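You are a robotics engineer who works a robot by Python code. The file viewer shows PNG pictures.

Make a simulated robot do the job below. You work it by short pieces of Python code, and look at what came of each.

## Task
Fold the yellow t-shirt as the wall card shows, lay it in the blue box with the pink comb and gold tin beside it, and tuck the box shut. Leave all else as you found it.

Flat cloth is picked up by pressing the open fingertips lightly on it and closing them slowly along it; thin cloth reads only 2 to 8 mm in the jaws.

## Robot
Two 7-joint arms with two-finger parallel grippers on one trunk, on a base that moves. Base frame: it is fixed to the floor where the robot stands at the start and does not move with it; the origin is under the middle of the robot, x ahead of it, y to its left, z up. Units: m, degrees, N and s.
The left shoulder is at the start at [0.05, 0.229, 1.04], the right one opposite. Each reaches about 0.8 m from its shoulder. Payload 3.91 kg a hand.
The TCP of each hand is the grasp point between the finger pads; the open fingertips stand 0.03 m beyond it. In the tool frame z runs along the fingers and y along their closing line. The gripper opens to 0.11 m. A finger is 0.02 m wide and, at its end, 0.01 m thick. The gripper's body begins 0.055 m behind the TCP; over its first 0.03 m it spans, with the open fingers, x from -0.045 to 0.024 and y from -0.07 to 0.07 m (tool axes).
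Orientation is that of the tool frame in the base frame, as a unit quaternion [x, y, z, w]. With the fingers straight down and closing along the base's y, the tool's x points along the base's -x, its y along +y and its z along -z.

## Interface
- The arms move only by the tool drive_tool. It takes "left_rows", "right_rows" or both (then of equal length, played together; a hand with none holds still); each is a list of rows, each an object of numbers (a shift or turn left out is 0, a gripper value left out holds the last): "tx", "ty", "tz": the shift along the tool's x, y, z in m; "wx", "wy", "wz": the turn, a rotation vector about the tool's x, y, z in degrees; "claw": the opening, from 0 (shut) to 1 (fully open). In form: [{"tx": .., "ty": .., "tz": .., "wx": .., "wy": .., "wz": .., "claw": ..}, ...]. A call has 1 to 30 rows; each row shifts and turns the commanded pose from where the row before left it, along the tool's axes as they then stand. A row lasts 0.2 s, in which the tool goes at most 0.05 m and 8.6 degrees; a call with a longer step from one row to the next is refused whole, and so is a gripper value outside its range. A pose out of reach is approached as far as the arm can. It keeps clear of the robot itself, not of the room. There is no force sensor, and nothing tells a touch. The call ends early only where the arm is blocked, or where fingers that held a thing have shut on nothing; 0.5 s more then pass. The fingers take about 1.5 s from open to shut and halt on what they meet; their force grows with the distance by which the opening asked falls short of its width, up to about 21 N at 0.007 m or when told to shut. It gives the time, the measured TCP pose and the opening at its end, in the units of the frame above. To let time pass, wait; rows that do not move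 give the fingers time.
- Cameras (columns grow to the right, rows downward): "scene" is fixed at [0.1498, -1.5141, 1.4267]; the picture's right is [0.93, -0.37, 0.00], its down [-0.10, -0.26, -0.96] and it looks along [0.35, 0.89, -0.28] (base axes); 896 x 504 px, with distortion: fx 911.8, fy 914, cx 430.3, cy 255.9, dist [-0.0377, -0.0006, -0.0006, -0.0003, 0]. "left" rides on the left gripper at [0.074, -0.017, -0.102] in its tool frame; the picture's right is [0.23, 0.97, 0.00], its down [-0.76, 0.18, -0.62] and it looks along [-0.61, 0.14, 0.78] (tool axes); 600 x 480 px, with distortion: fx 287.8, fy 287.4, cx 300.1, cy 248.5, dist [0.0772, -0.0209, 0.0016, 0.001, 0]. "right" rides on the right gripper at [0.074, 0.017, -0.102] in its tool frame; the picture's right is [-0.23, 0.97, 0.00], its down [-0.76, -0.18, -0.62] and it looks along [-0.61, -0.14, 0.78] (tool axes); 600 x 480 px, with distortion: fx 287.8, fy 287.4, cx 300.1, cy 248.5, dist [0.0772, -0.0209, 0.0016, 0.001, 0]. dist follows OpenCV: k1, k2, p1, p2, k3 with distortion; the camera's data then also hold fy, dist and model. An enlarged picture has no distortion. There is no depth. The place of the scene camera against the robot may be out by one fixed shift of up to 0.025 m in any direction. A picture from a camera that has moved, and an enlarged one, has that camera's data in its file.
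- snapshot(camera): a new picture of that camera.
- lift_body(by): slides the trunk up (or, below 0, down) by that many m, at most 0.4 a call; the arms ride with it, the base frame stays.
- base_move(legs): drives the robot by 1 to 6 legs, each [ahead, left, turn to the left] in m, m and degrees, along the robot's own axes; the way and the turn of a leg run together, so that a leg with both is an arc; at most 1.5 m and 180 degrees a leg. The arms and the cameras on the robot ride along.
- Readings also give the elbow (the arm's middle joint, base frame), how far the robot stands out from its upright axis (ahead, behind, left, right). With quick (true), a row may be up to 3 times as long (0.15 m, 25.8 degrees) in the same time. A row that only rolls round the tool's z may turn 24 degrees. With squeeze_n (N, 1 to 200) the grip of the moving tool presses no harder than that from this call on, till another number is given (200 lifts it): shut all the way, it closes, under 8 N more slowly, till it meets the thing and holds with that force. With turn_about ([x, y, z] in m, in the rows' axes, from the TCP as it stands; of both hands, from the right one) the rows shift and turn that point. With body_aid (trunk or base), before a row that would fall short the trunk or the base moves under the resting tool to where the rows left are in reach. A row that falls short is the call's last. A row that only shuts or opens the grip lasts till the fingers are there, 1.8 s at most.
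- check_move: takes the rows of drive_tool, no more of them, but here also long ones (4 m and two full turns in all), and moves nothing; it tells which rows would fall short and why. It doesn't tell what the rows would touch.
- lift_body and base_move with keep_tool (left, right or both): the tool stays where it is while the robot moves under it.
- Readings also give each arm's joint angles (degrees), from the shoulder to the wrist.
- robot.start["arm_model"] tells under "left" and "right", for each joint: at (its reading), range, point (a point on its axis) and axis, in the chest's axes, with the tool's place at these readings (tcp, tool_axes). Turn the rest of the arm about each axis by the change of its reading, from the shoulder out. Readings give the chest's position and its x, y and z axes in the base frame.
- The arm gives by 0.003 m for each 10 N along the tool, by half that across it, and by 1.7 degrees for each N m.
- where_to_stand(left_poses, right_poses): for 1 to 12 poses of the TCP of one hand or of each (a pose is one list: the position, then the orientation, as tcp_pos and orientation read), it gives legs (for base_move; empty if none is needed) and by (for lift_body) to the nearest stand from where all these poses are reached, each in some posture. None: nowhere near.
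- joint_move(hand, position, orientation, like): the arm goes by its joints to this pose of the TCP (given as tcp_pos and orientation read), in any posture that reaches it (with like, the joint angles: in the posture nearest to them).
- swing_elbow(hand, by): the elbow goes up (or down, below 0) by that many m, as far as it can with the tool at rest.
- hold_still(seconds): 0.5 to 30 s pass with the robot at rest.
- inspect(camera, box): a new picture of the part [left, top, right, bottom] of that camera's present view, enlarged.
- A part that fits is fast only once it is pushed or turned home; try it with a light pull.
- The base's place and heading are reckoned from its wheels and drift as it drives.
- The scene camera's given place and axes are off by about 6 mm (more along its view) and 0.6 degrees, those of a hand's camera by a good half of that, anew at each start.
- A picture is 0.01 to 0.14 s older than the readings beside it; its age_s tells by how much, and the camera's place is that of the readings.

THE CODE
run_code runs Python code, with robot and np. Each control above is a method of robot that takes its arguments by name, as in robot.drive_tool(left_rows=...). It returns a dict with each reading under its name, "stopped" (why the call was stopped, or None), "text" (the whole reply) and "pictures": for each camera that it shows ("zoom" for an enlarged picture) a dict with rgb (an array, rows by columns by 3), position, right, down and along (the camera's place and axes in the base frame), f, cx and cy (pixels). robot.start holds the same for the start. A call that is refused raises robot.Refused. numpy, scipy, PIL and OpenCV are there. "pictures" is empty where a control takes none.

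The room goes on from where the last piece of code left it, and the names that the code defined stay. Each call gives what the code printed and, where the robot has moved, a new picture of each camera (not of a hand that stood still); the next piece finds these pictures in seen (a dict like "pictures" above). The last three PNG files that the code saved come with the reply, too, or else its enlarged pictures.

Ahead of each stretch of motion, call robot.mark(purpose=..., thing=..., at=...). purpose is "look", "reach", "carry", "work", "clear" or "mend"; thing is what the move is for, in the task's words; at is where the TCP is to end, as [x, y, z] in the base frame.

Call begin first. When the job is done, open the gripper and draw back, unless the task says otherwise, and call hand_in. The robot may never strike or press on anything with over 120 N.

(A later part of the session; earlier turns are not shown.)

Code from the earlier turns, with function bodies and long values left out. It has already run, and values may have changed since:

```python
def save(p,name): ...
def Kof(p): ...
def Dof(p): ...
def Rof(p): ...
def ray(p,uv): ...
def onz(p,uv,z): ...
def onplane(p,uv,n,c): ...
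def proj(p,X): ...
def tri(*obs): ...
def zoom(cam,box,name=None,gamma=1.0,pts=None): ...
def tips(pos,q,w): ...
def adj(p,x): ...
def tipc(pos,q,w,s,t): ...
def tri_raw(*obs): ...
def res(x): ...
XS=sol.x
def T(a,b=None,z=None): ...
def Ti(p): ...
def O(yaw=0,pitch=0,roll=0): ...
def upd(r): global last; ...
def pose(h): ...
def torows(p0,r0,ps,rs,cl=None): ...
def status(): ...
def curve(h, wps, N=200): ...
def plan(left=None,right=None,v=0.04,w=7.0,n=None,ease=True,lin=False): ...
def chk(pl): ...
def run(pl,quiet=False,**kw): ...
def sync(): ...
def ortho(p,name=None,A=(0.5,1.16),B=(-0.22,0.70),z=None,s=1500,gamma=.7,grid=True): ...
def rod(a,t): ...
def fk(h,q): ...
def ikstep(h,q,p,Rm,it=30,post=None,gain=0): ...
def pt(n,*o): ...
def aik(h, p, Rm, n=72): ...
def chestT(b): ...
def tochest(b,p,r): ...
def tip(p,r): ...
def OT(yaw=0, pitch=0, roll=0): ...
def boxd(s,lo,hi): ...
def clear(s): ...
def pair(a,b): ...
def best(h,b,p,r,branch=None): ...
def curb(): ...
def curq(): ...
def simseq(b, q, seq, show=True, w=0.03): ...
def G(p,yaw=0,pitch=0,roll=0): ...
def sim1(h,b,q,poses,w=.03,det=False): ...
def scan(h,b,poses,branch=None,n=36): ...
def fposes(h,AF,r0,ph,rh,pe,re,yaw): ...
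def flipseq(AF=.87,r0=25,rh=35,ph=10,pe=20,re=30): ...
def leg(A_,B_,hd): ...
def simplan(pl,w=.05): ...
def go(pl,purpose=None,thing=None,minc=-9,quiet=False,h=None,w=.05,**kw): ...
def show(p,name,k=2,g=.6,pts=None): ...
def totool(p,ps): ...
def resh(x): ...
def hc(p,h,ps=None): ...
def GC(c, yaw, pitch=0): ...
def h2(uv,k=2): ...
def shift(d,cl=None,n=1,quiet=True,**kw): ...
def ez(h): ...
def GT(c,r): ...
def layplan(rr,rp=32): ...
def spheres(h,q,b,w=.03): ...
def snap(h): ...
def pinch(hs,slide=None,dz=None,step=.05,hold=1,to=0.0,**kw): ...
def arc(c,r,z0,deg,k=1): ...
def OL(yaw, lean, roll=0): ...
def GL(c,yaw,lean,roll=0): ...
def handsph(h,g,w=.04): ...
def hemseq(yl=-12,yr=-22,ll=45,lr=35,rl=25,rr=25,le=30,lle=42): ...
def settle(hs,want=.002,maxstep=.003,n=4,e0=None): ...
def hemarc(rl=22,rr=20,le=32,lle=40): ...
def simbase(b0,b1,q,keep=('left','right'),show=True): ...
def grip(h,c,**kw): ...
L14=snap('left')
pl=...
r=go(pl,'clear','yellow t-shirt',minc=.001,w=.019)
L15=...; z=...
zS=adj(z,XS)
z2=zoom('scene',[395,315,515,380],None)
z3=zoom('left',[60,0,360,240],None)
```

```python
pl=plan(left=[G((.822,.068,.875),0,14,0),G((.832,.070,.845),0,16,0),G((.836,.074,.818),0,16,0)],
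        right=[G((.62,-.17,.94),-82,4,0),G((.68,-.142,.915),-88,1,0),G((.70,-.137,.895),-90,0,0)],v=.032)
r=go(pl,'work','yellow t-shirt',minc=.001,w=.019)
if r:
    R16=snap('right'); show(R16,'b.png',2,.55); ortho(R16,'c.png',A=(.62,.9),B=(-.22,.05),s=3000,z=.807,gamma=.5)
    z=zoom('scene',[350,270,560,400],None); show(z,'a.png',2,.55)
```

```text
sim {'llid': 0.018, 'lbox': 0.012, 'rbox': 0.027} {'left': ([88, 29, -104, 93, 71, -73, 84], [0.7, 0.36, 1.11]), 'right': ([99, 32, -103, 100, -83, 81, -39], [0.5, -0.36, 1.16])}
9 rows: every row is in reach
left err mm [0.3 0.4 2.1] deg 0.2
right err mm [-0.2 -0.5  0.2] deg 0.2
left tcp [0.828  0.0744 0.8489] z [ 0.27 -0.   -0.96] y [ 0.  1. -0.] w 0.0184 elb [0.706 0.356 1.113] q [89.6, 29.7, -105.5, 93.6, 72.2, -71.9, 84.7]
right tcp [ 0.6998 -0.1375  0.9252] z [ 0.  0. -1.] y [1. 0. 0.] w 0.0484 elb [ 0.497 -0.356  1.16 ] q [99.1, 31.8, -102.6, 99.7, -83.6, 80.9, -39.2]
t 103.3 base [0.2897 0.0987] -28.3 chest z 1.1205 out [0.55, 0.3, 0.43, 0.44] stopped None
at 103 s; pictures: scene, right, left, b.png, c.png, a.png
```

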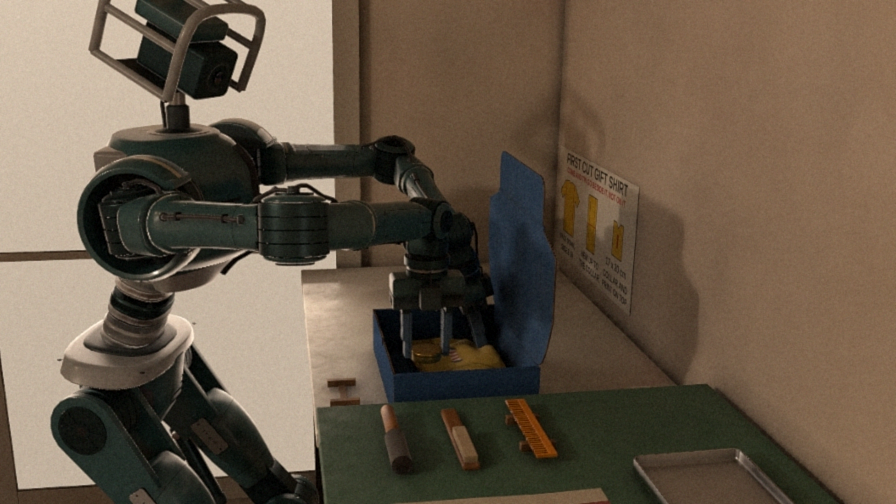

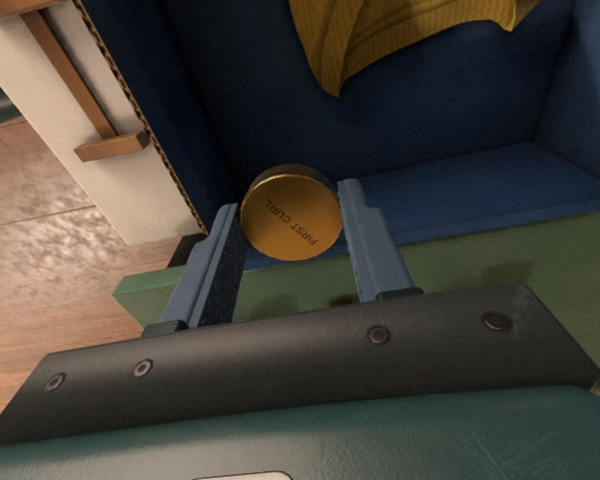

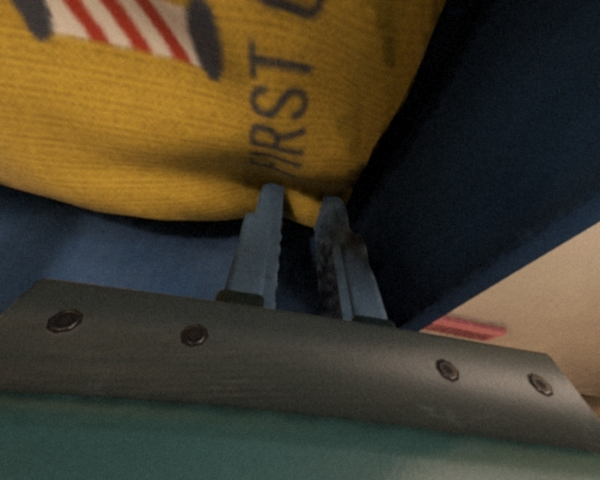

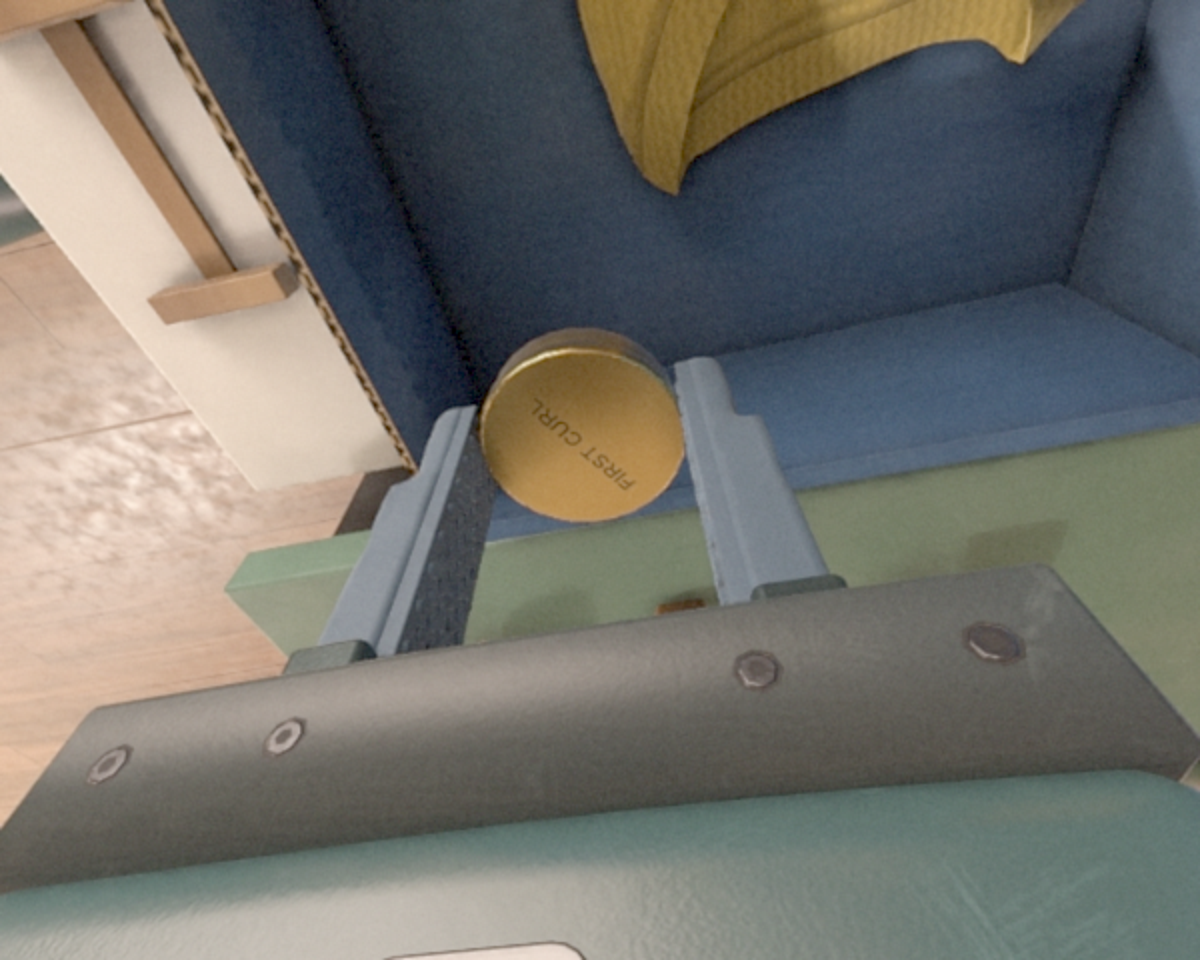

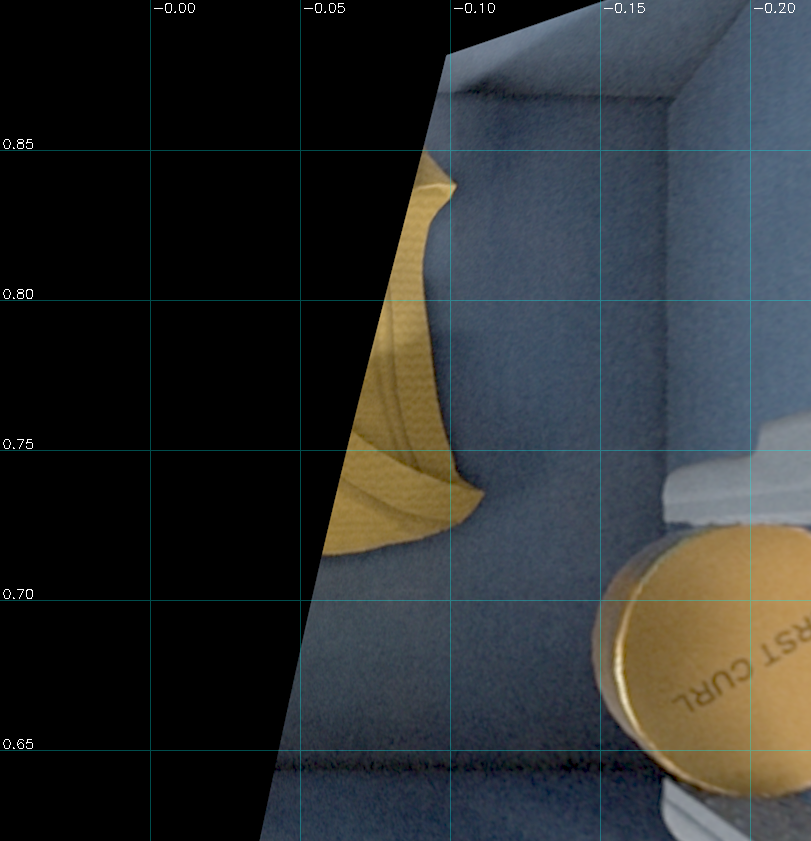

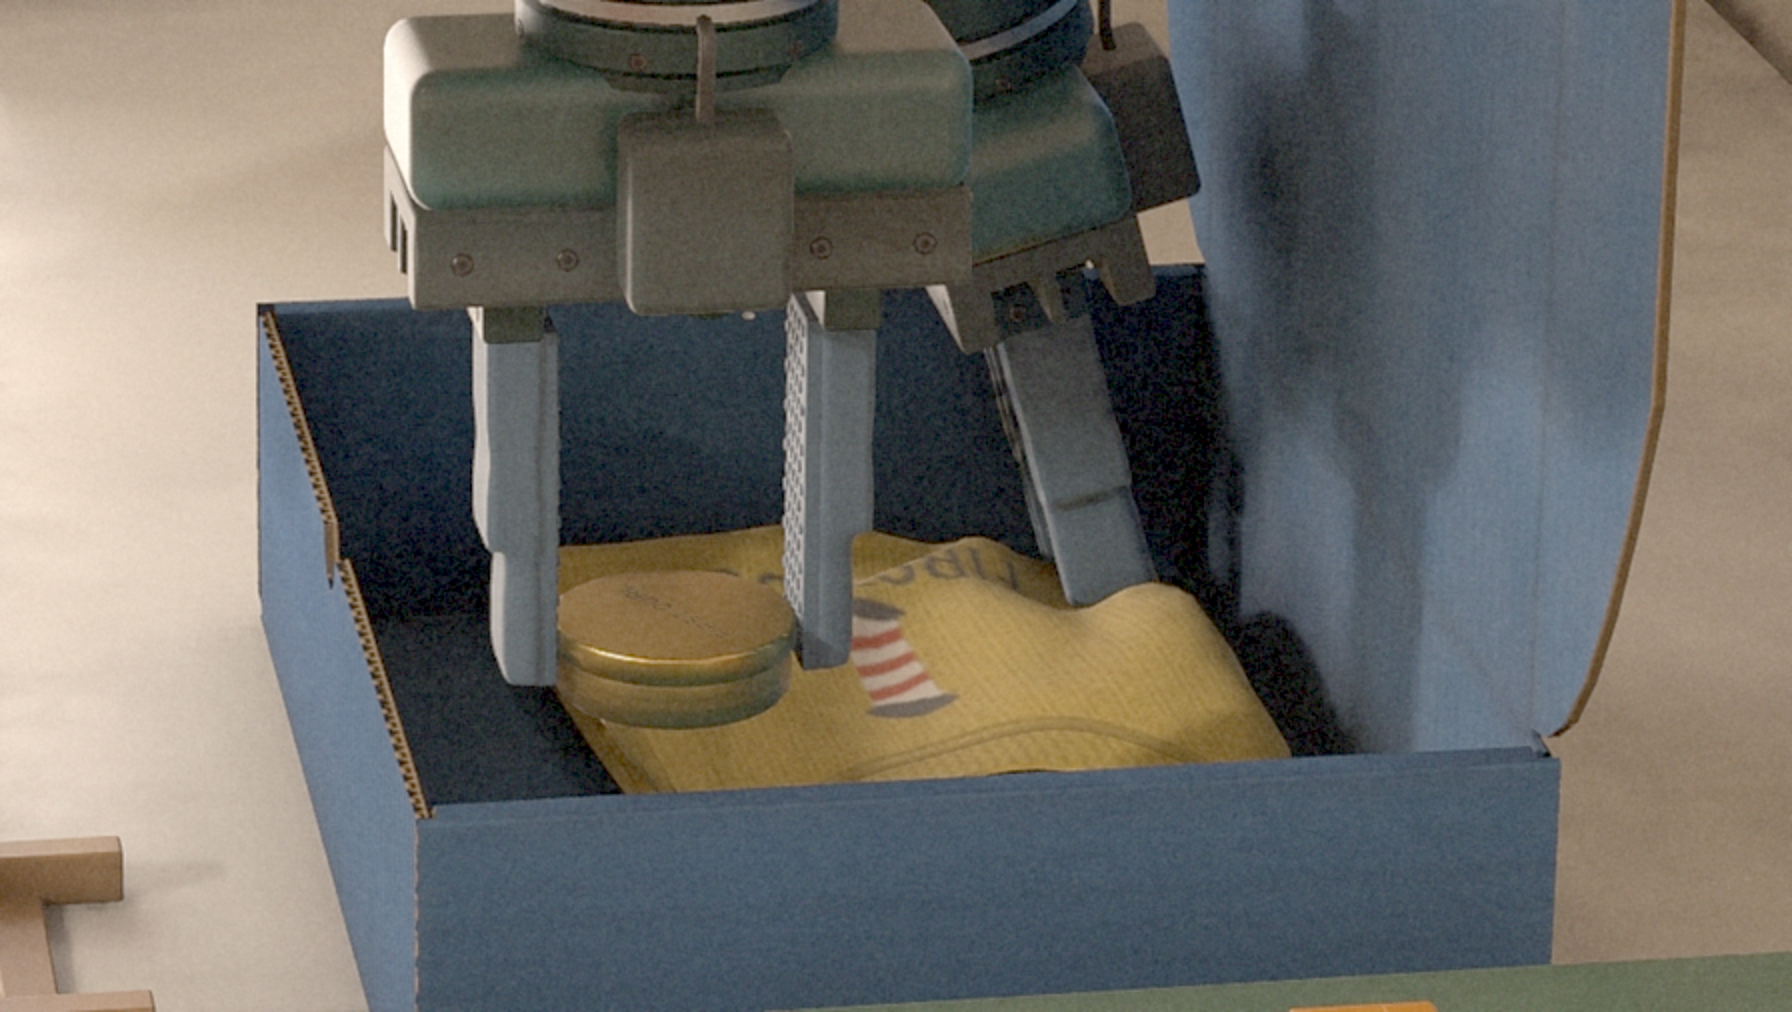

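```python
pl=plan(left=[G((.825,.074,.86),0,14,0),G((.79,.10,.915),-5,10,0),G((.79,.22,.93),-35,5,-5)+(.5,)],
        right=[G((.697,-.138,.865),-90),G((.696,-.138,.83),-90),G((.696,-.138,.8095),-90)],v=.04)
r=go(pl,'carry','gold tin',minc=.001,w=.03,h='right')
if r: z=zoom('scene',[350,270,560,400],None); show(z,'a.png',2,.55)
```

```text
sim {'llid': 0.019, 'lbox': 0.007, 'rbox': 0.007, 'rtable': 0.044} {'left': ([101, 60, -98, 111, 93, -83, 31], [0.63, 0.51, 1.15]), 'right': ([91, 31, -108, 98, -92, 73, -38], [0.5, -0.35, 1.12])}
10 rows: every row is in reach
left err mm [0.3 1.3 1.2] deg 0.4
right err mm [-0.3 -0.3  1.2] deg 0.0
left tcp [0.7877 0.2239 0.961 ] z [ 0.09 -0.09 -0.99] y [ 0.58  0.81 -0.02] w 0.0552 elb [0.63  0.507 1.148] q [99.8, 61.1, -96.8, 111.5, 92.5, -83.0, 30.6]
right tcp [ 0.6957 -0.1383  0.8407] z [ 0.  0. -1.] y [ 1. -0.  0.] w 0.0484 elb [ 0.504 -0.352  1.118] q [90.4, 30.7, -107.2, 98.2, -92.1, 73.1, -38.0]
t 105.7 base [0.2897 0.0987] -28.3 chest z 1.122 out [0.51, 0.3, 0.56, 0.44] stopped None
at 106 s; pictures: scene, right, left, a.png
```

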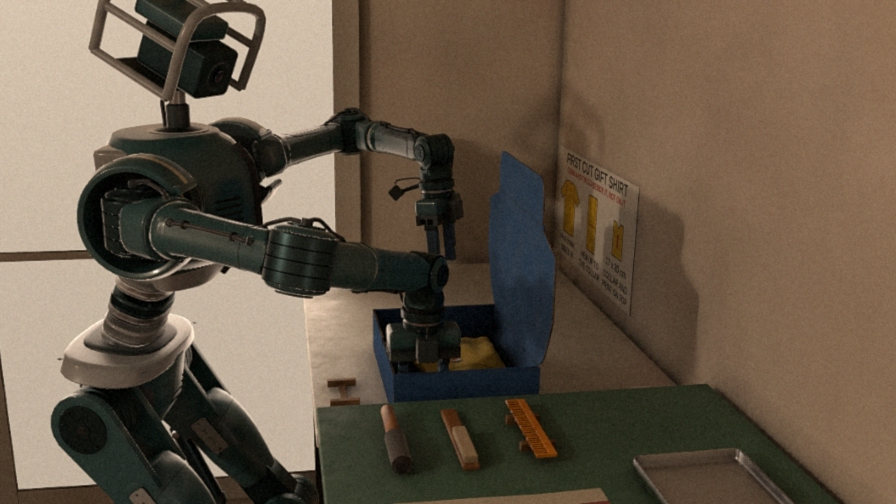

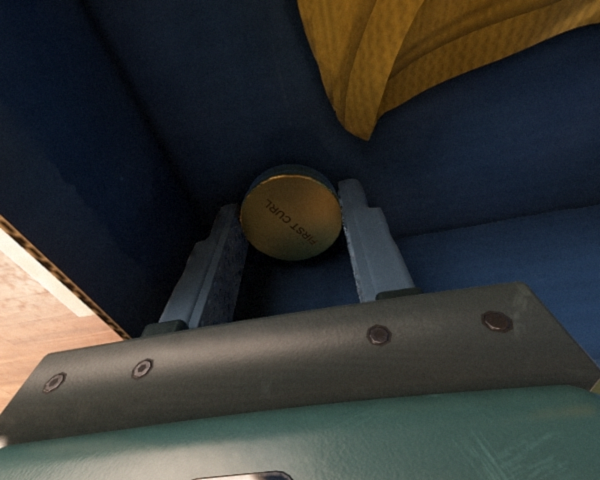

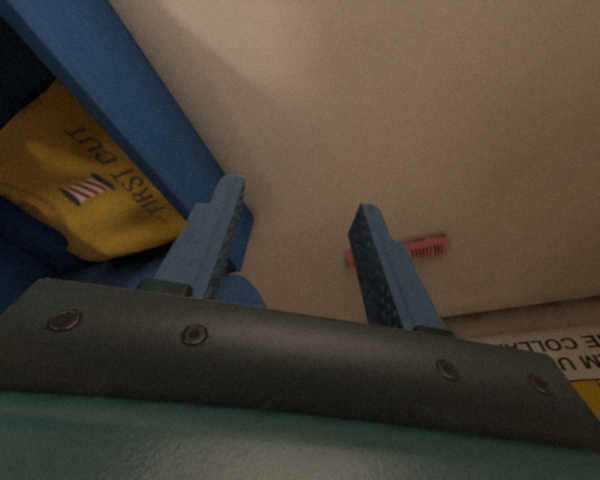

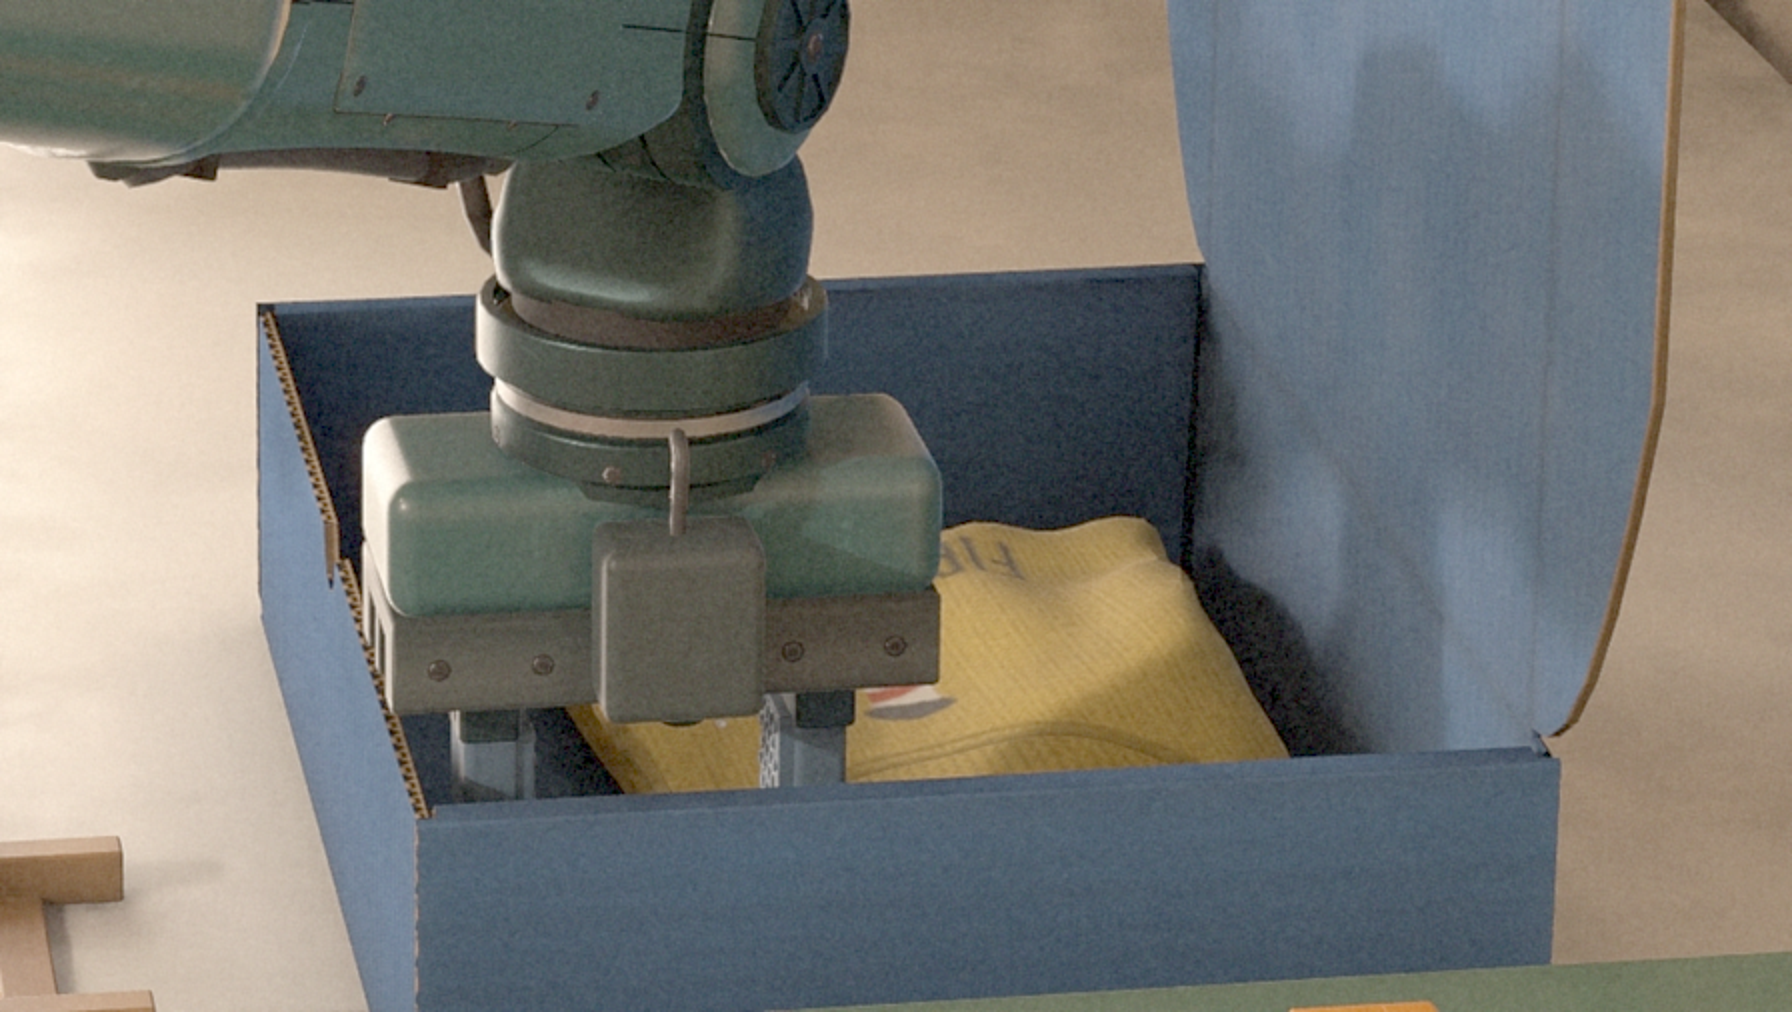

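```python
robot.mark(purpose='clear',thing='gold tin',at=T(.696,-.138,.84).tolist())
grip('right',.52)
pl=plan(left=[G((.85,.29,.91),-70,2,-8),G((.94,.275,.875),-88,0,-10),GC((.976,.26,.84),-93,10)],
        right=[G((.696,-.138,.87),-90),G((.69,-.16,.93),-90,3,0),G((.66,-.24,1.0),-90,8,8)],v=.04)
r=go(pl,'reach','pink comb',minc=.001,w=.055,h='left')
if r:
    L17=snap('left'); ortho(L17,'a.png',A=(.92,1.04),B=(.17,.35),s=6000,z=.803,gamma=.5); z=zoom('scene',[350,270,560,400],None); show(z,'b.png',2,.55)
```

```text
right width 0.0576 None
sim {'rbox': 0.002, 'rtable': 0.045} {'left': ([86, 36, -95, 43, 103, -79, -71], [0.7, 0.39, 1.1]), 'right': ([108, 58, -95, 109, -76, 86, -55], [0.38, -0.43, 1.18])}
13 rows: every row is in reach
left err mm [0.8 0.3 1.4] deg 0.2
right err mm [-0.4 -0.7  0.5] deg 0.1
left tcp [0.9766 0.2566 0.8725] z [-0.01 -0.17 -0.98] y [ 1.   -0.05 -0.  ] w 0.0552 elb [0.697 0.387 1.097] q [85.0, 35.7, -93.6, 43.1, 101.5, -79.5, -71.4]
right tcp [ 0.6554 -0.2449  1.0299] z [ 0.14  0.14 -0.98] y [ 0.99 -0.    0.14] w 0.0576 elb [ 0.376 -0.429  1.175] q [107.6, 57.5, -94.3, 108.5, -75.7, 85.8, -54.8]
t 109.4 base [0.2897 0.0987] -28.3 chest z 1.1215 out [0.68, 0.3, 0.46, 0.54] stopped None
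at 109 s; pictures: scene, right, left, a.png, b.png
```

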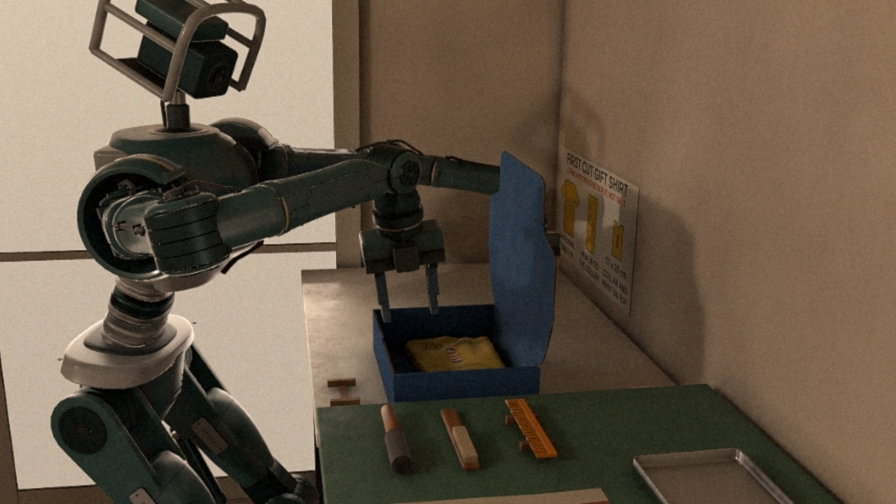

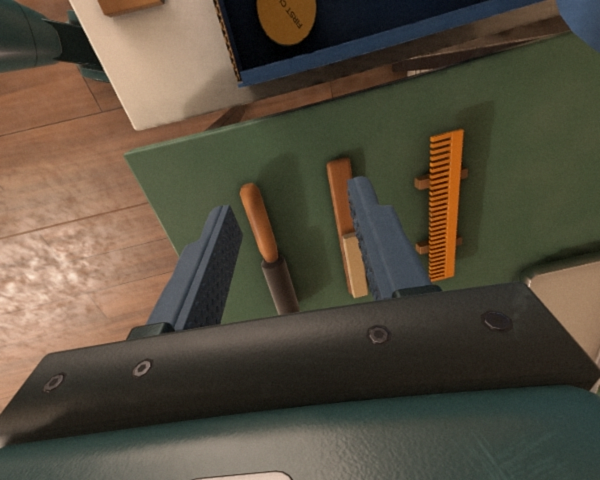

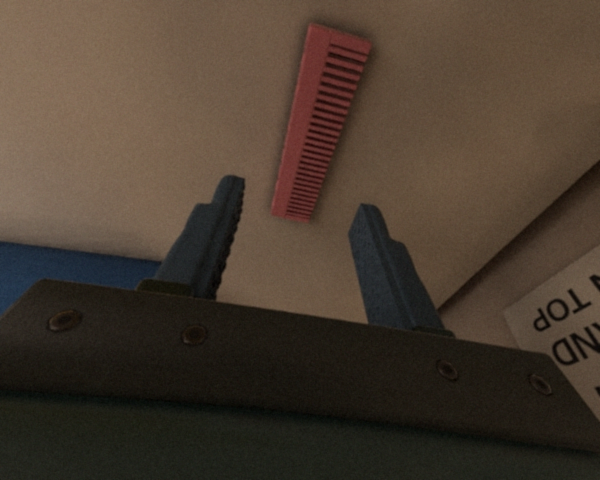

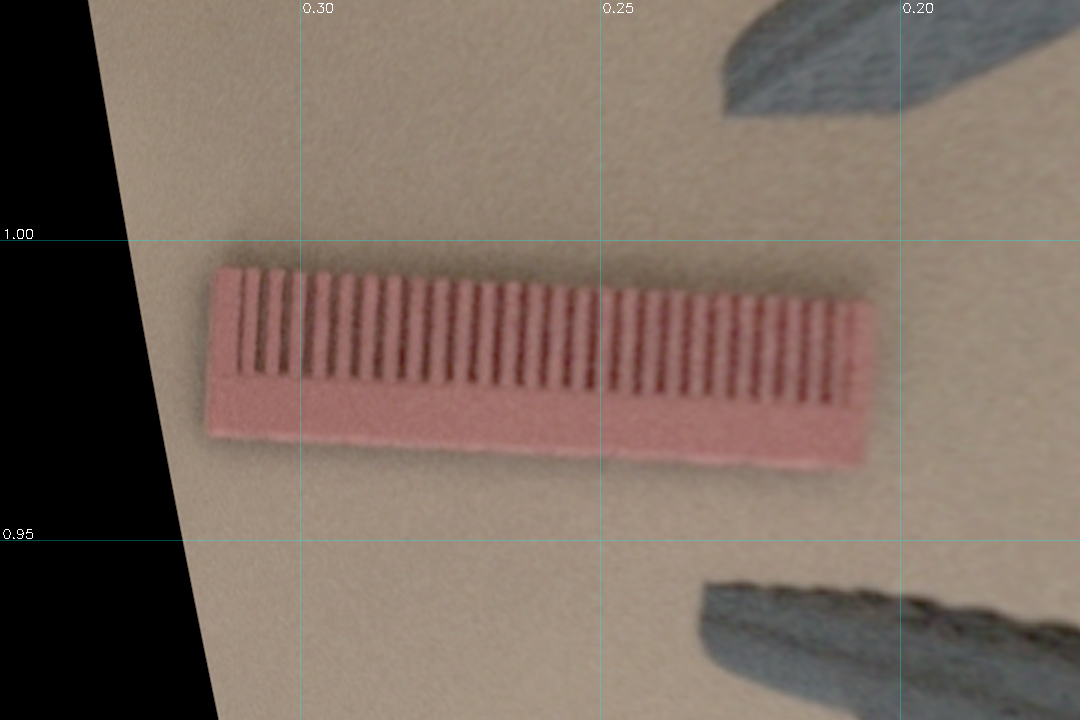

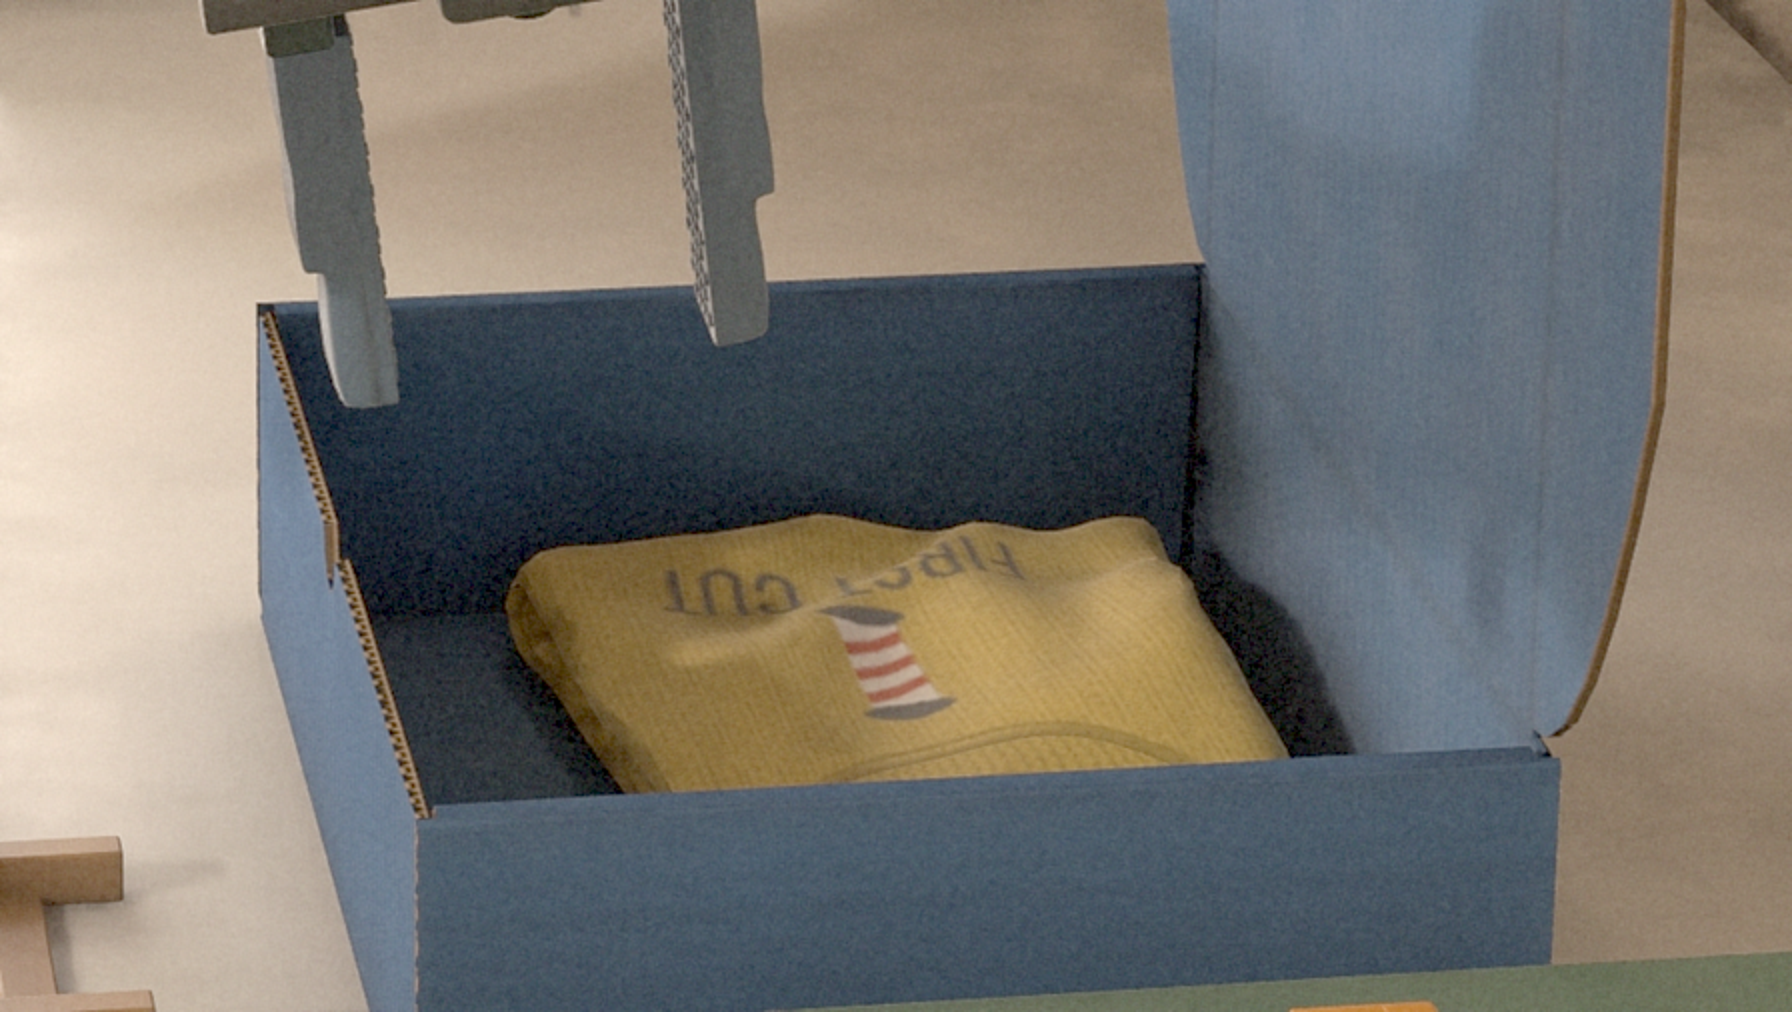

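```python
pl=plan(left=[GC((.978,.266,.7995),-93,8)+(.4,)],v=.02)
r=go(pl,'reach','pink comb',quiet=True,w=.045)
if r:
    for i in range(3):
        if ez('left')>.0017: break
        shift({'left':(0,0,-.0015)})
    e=ez('left'); print(e)
    if e>.0022: shift({'left':(0,0,e-.0014)})
    grip('left',0,squeeze_n=9); status(); zoom('left',[195,90,395,250],'a.png',.45)
```

```text
sim {} {'left': ([81, 33, -95, 39, 101, -76, -74], [0.7, 0.38, 1.08])}
5 rows: every row is in reach
left err mm [0.8 0.5 0.6] deg 0.4
left err mm [0.6 0.3 0.8] deg 0.4
left err mm [0.6 0.6 0.9] deg 0.4
left err mm [0.9 0.5 1.4] deg 0.4
0.0014394000291121367
left width 0.0276 None
left tcp [0.9784 0.2615 0.8273] z [-0.   -0.14 -0.99] y [ 1.   -0.05  0.  ] w 0.0276 elb [0.699 0.376 1.079] q [81.6, 33.4, -96.9, 38.8, 102.7, -74.8, -73.9]
right tcp [ 0.6555 -0.2446  1.0297] z [ 0.14  0.14 -0.98] y [0.99 0.   0.14] w 0.0576 elb [ 0.377 -0.429  1.175] q [107.6, 57.3, -94.3, 108.5, -75.7, 85.9, -54.7]
t 113.8 base [0.2897 0.0987] -28.3 chest z 1.1212 out [0.68, 0.3, 0.46, 0.54] stopped None
at 114 s; pictures: scene, left, a.png
```

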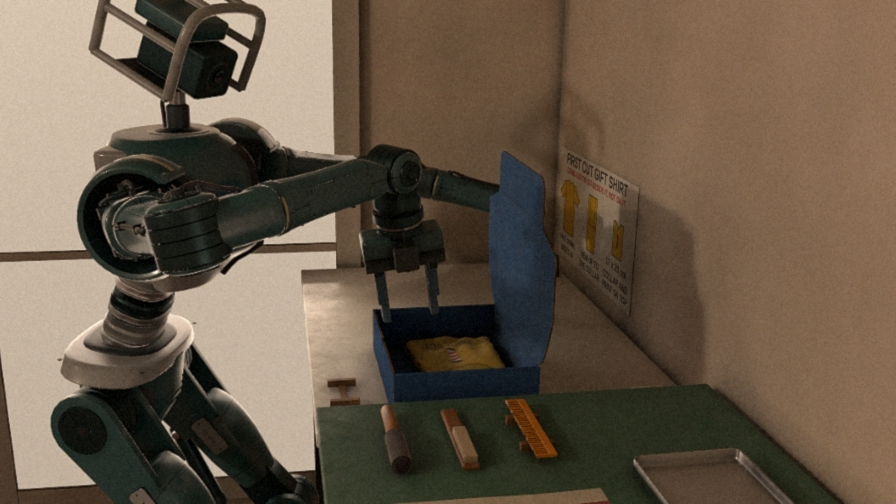

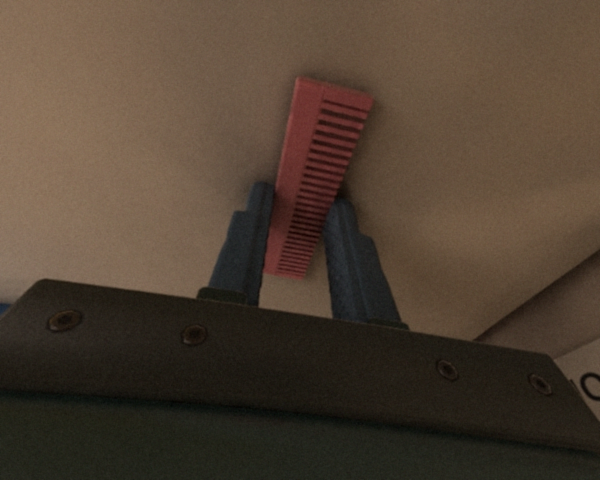

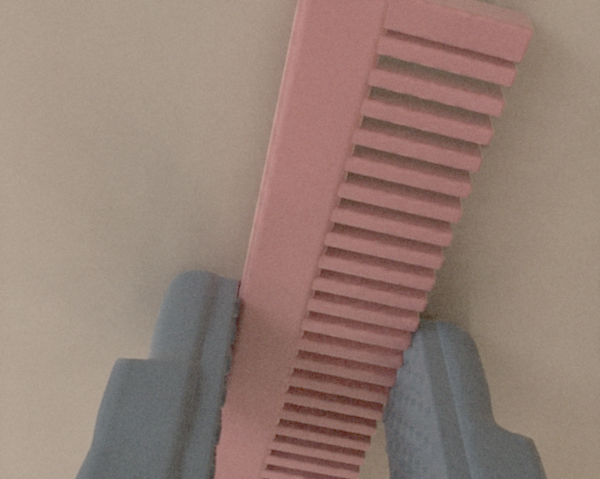

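```python
pl=plan(left=[GC((.975,.27,.84),-93,8),GC((.88,.30,.90),-85,8),GC((.78,.22,.925),-50,8),GC((.77,.03,.925),-12,8),GC((.785,-.131,.885),0,8)],v=.04)
r=go(pl,'carry','pink comb',minc=.008,w=.028)
if r:
    L18=snap('left'); show(L18,'a.png',2,.5); ortho(L18,'b.png',A=(.68,.9),B=(-.22,.12),s=3000,z=.803,gamma=.5)
```

```text
sim {'llid': 0.046, 'lbox': 0.011} {'left': ([93, -9, -100, 52, 91, -82, 77], [0.67, 0.15, 1.13])}
21 rows: every row is in reach
left err mm [-0.  -0.2  1.8] deg 0.3
left tcp [ 0.7897 -0.1312  0.9178] z [ 0.14 -0.   -0.99] y [ 0.  1. -0.] w 0.0276 elb [0.675 0.155 1.132] q [92.5, -8.4, -98.3, 53.0, 89.6, -82.7, 77.3]
right tcp [ 0.6556 -0.2444  1.0297] z [ 0.14  0.14 -0.98] y [0.99 0.   0.14] w 0.0576 elb [ 0.376 -0.429  1.178] q [108.6, 57.3, -95.6, 108.5, -75.3, 85.3, -54.8]
t 118.5 base [0.2897 0.0987] -28.3 chest z 1.1216 out [0.58, 0.3, 0.3, 0.54] stopped None
at 118 s; pictures: scene, left, a.png, b.png
```

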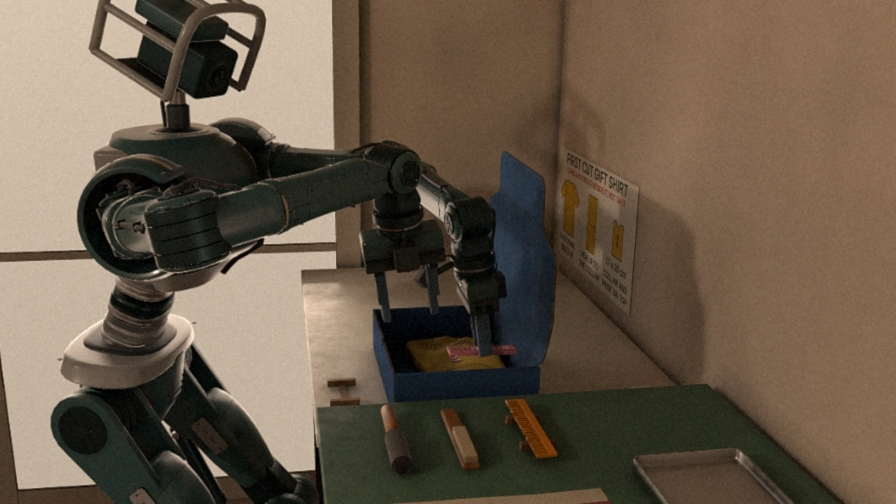

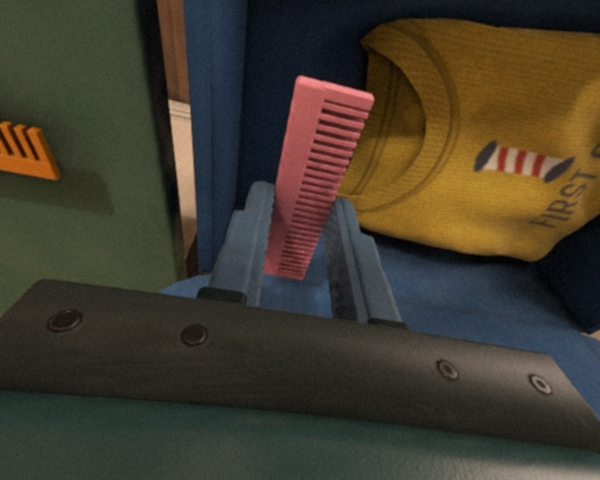

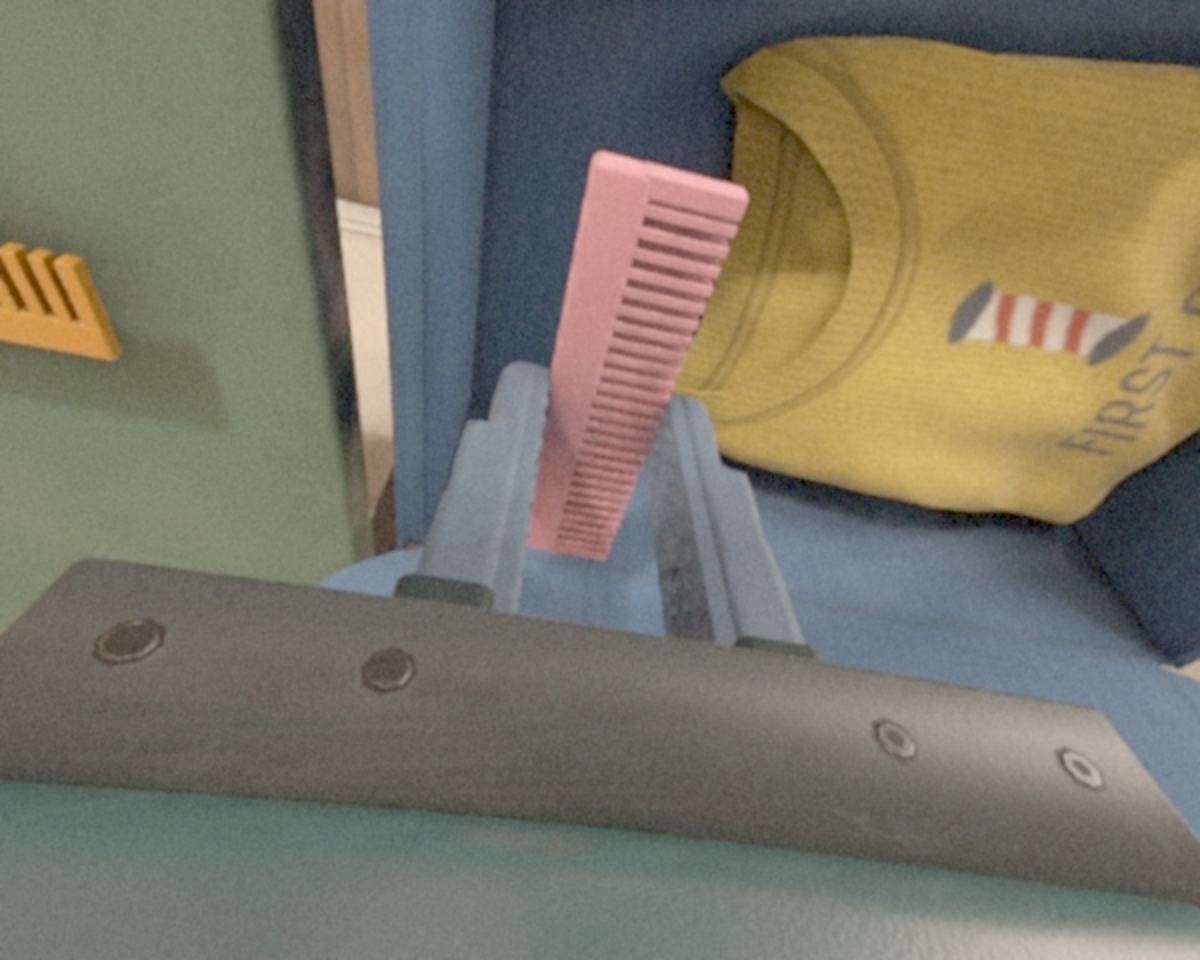

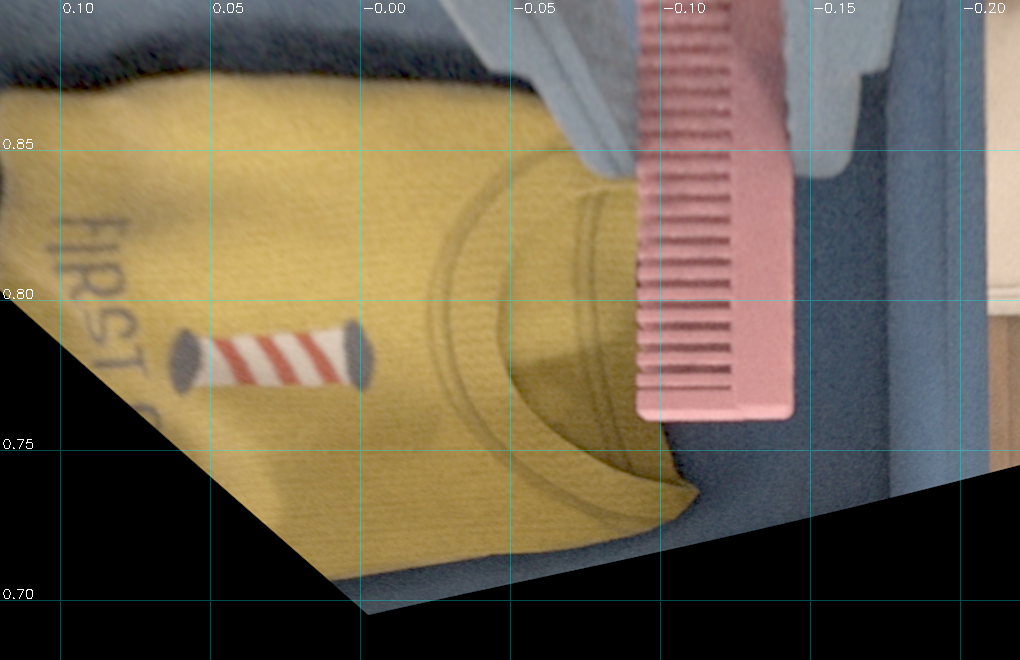

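```python
pl=plan(left=[GC((.789,-.137,.84),0,8),GC((.79,-.137,.801),0,8)],v=.03)
r=go(pl,'carry','pink comb',minc=-.004,w=.028)
if r:
    L18=snap('left'); show(L18,'a.png',2,.45); z=zoom('scene',[350,270,560,400],None); show(z,'b.png',2,.55)
```

```text
sim {'llid': 0.041, 'lbox': -0.001, 'ltable': 0.021} {'left': ([83, -13, -103, 43, 86, -75, 74], [0.66, 0.14, 1.08])}
5 rows: every row is in reach
left err mm [0.6 0.2 2. ] deg 0.4
left tcp [ 0.7954 -0.1368  0.834 ] z [ 0.14 -0.   -0.99] y [ 0.01  1.   -0.  ] w 0.0276 elb [0.662 0.137 1.085] q [83.8, -12.4, -102.9, 44.2, 86.3, -75.4, 74.1]
right tcp [ 0.6557 -0.2445  1.0298] z [ 0.14  0.14 -0.98] y [0.99 0.   0.14] w 0.0576 elb [ 0.376 -0.429  1.178] q [108.6, 57.3, -95.6, 108.5, -75.3, 85.3, -54.8]
t 119.8 base [0.2897 0.0987] -28.3 chest z 1.1215 out [0.59, 0.3, 0.3, 0.54] stopped None
at 120 s; pictures: scene, left, a.png, b.png
```

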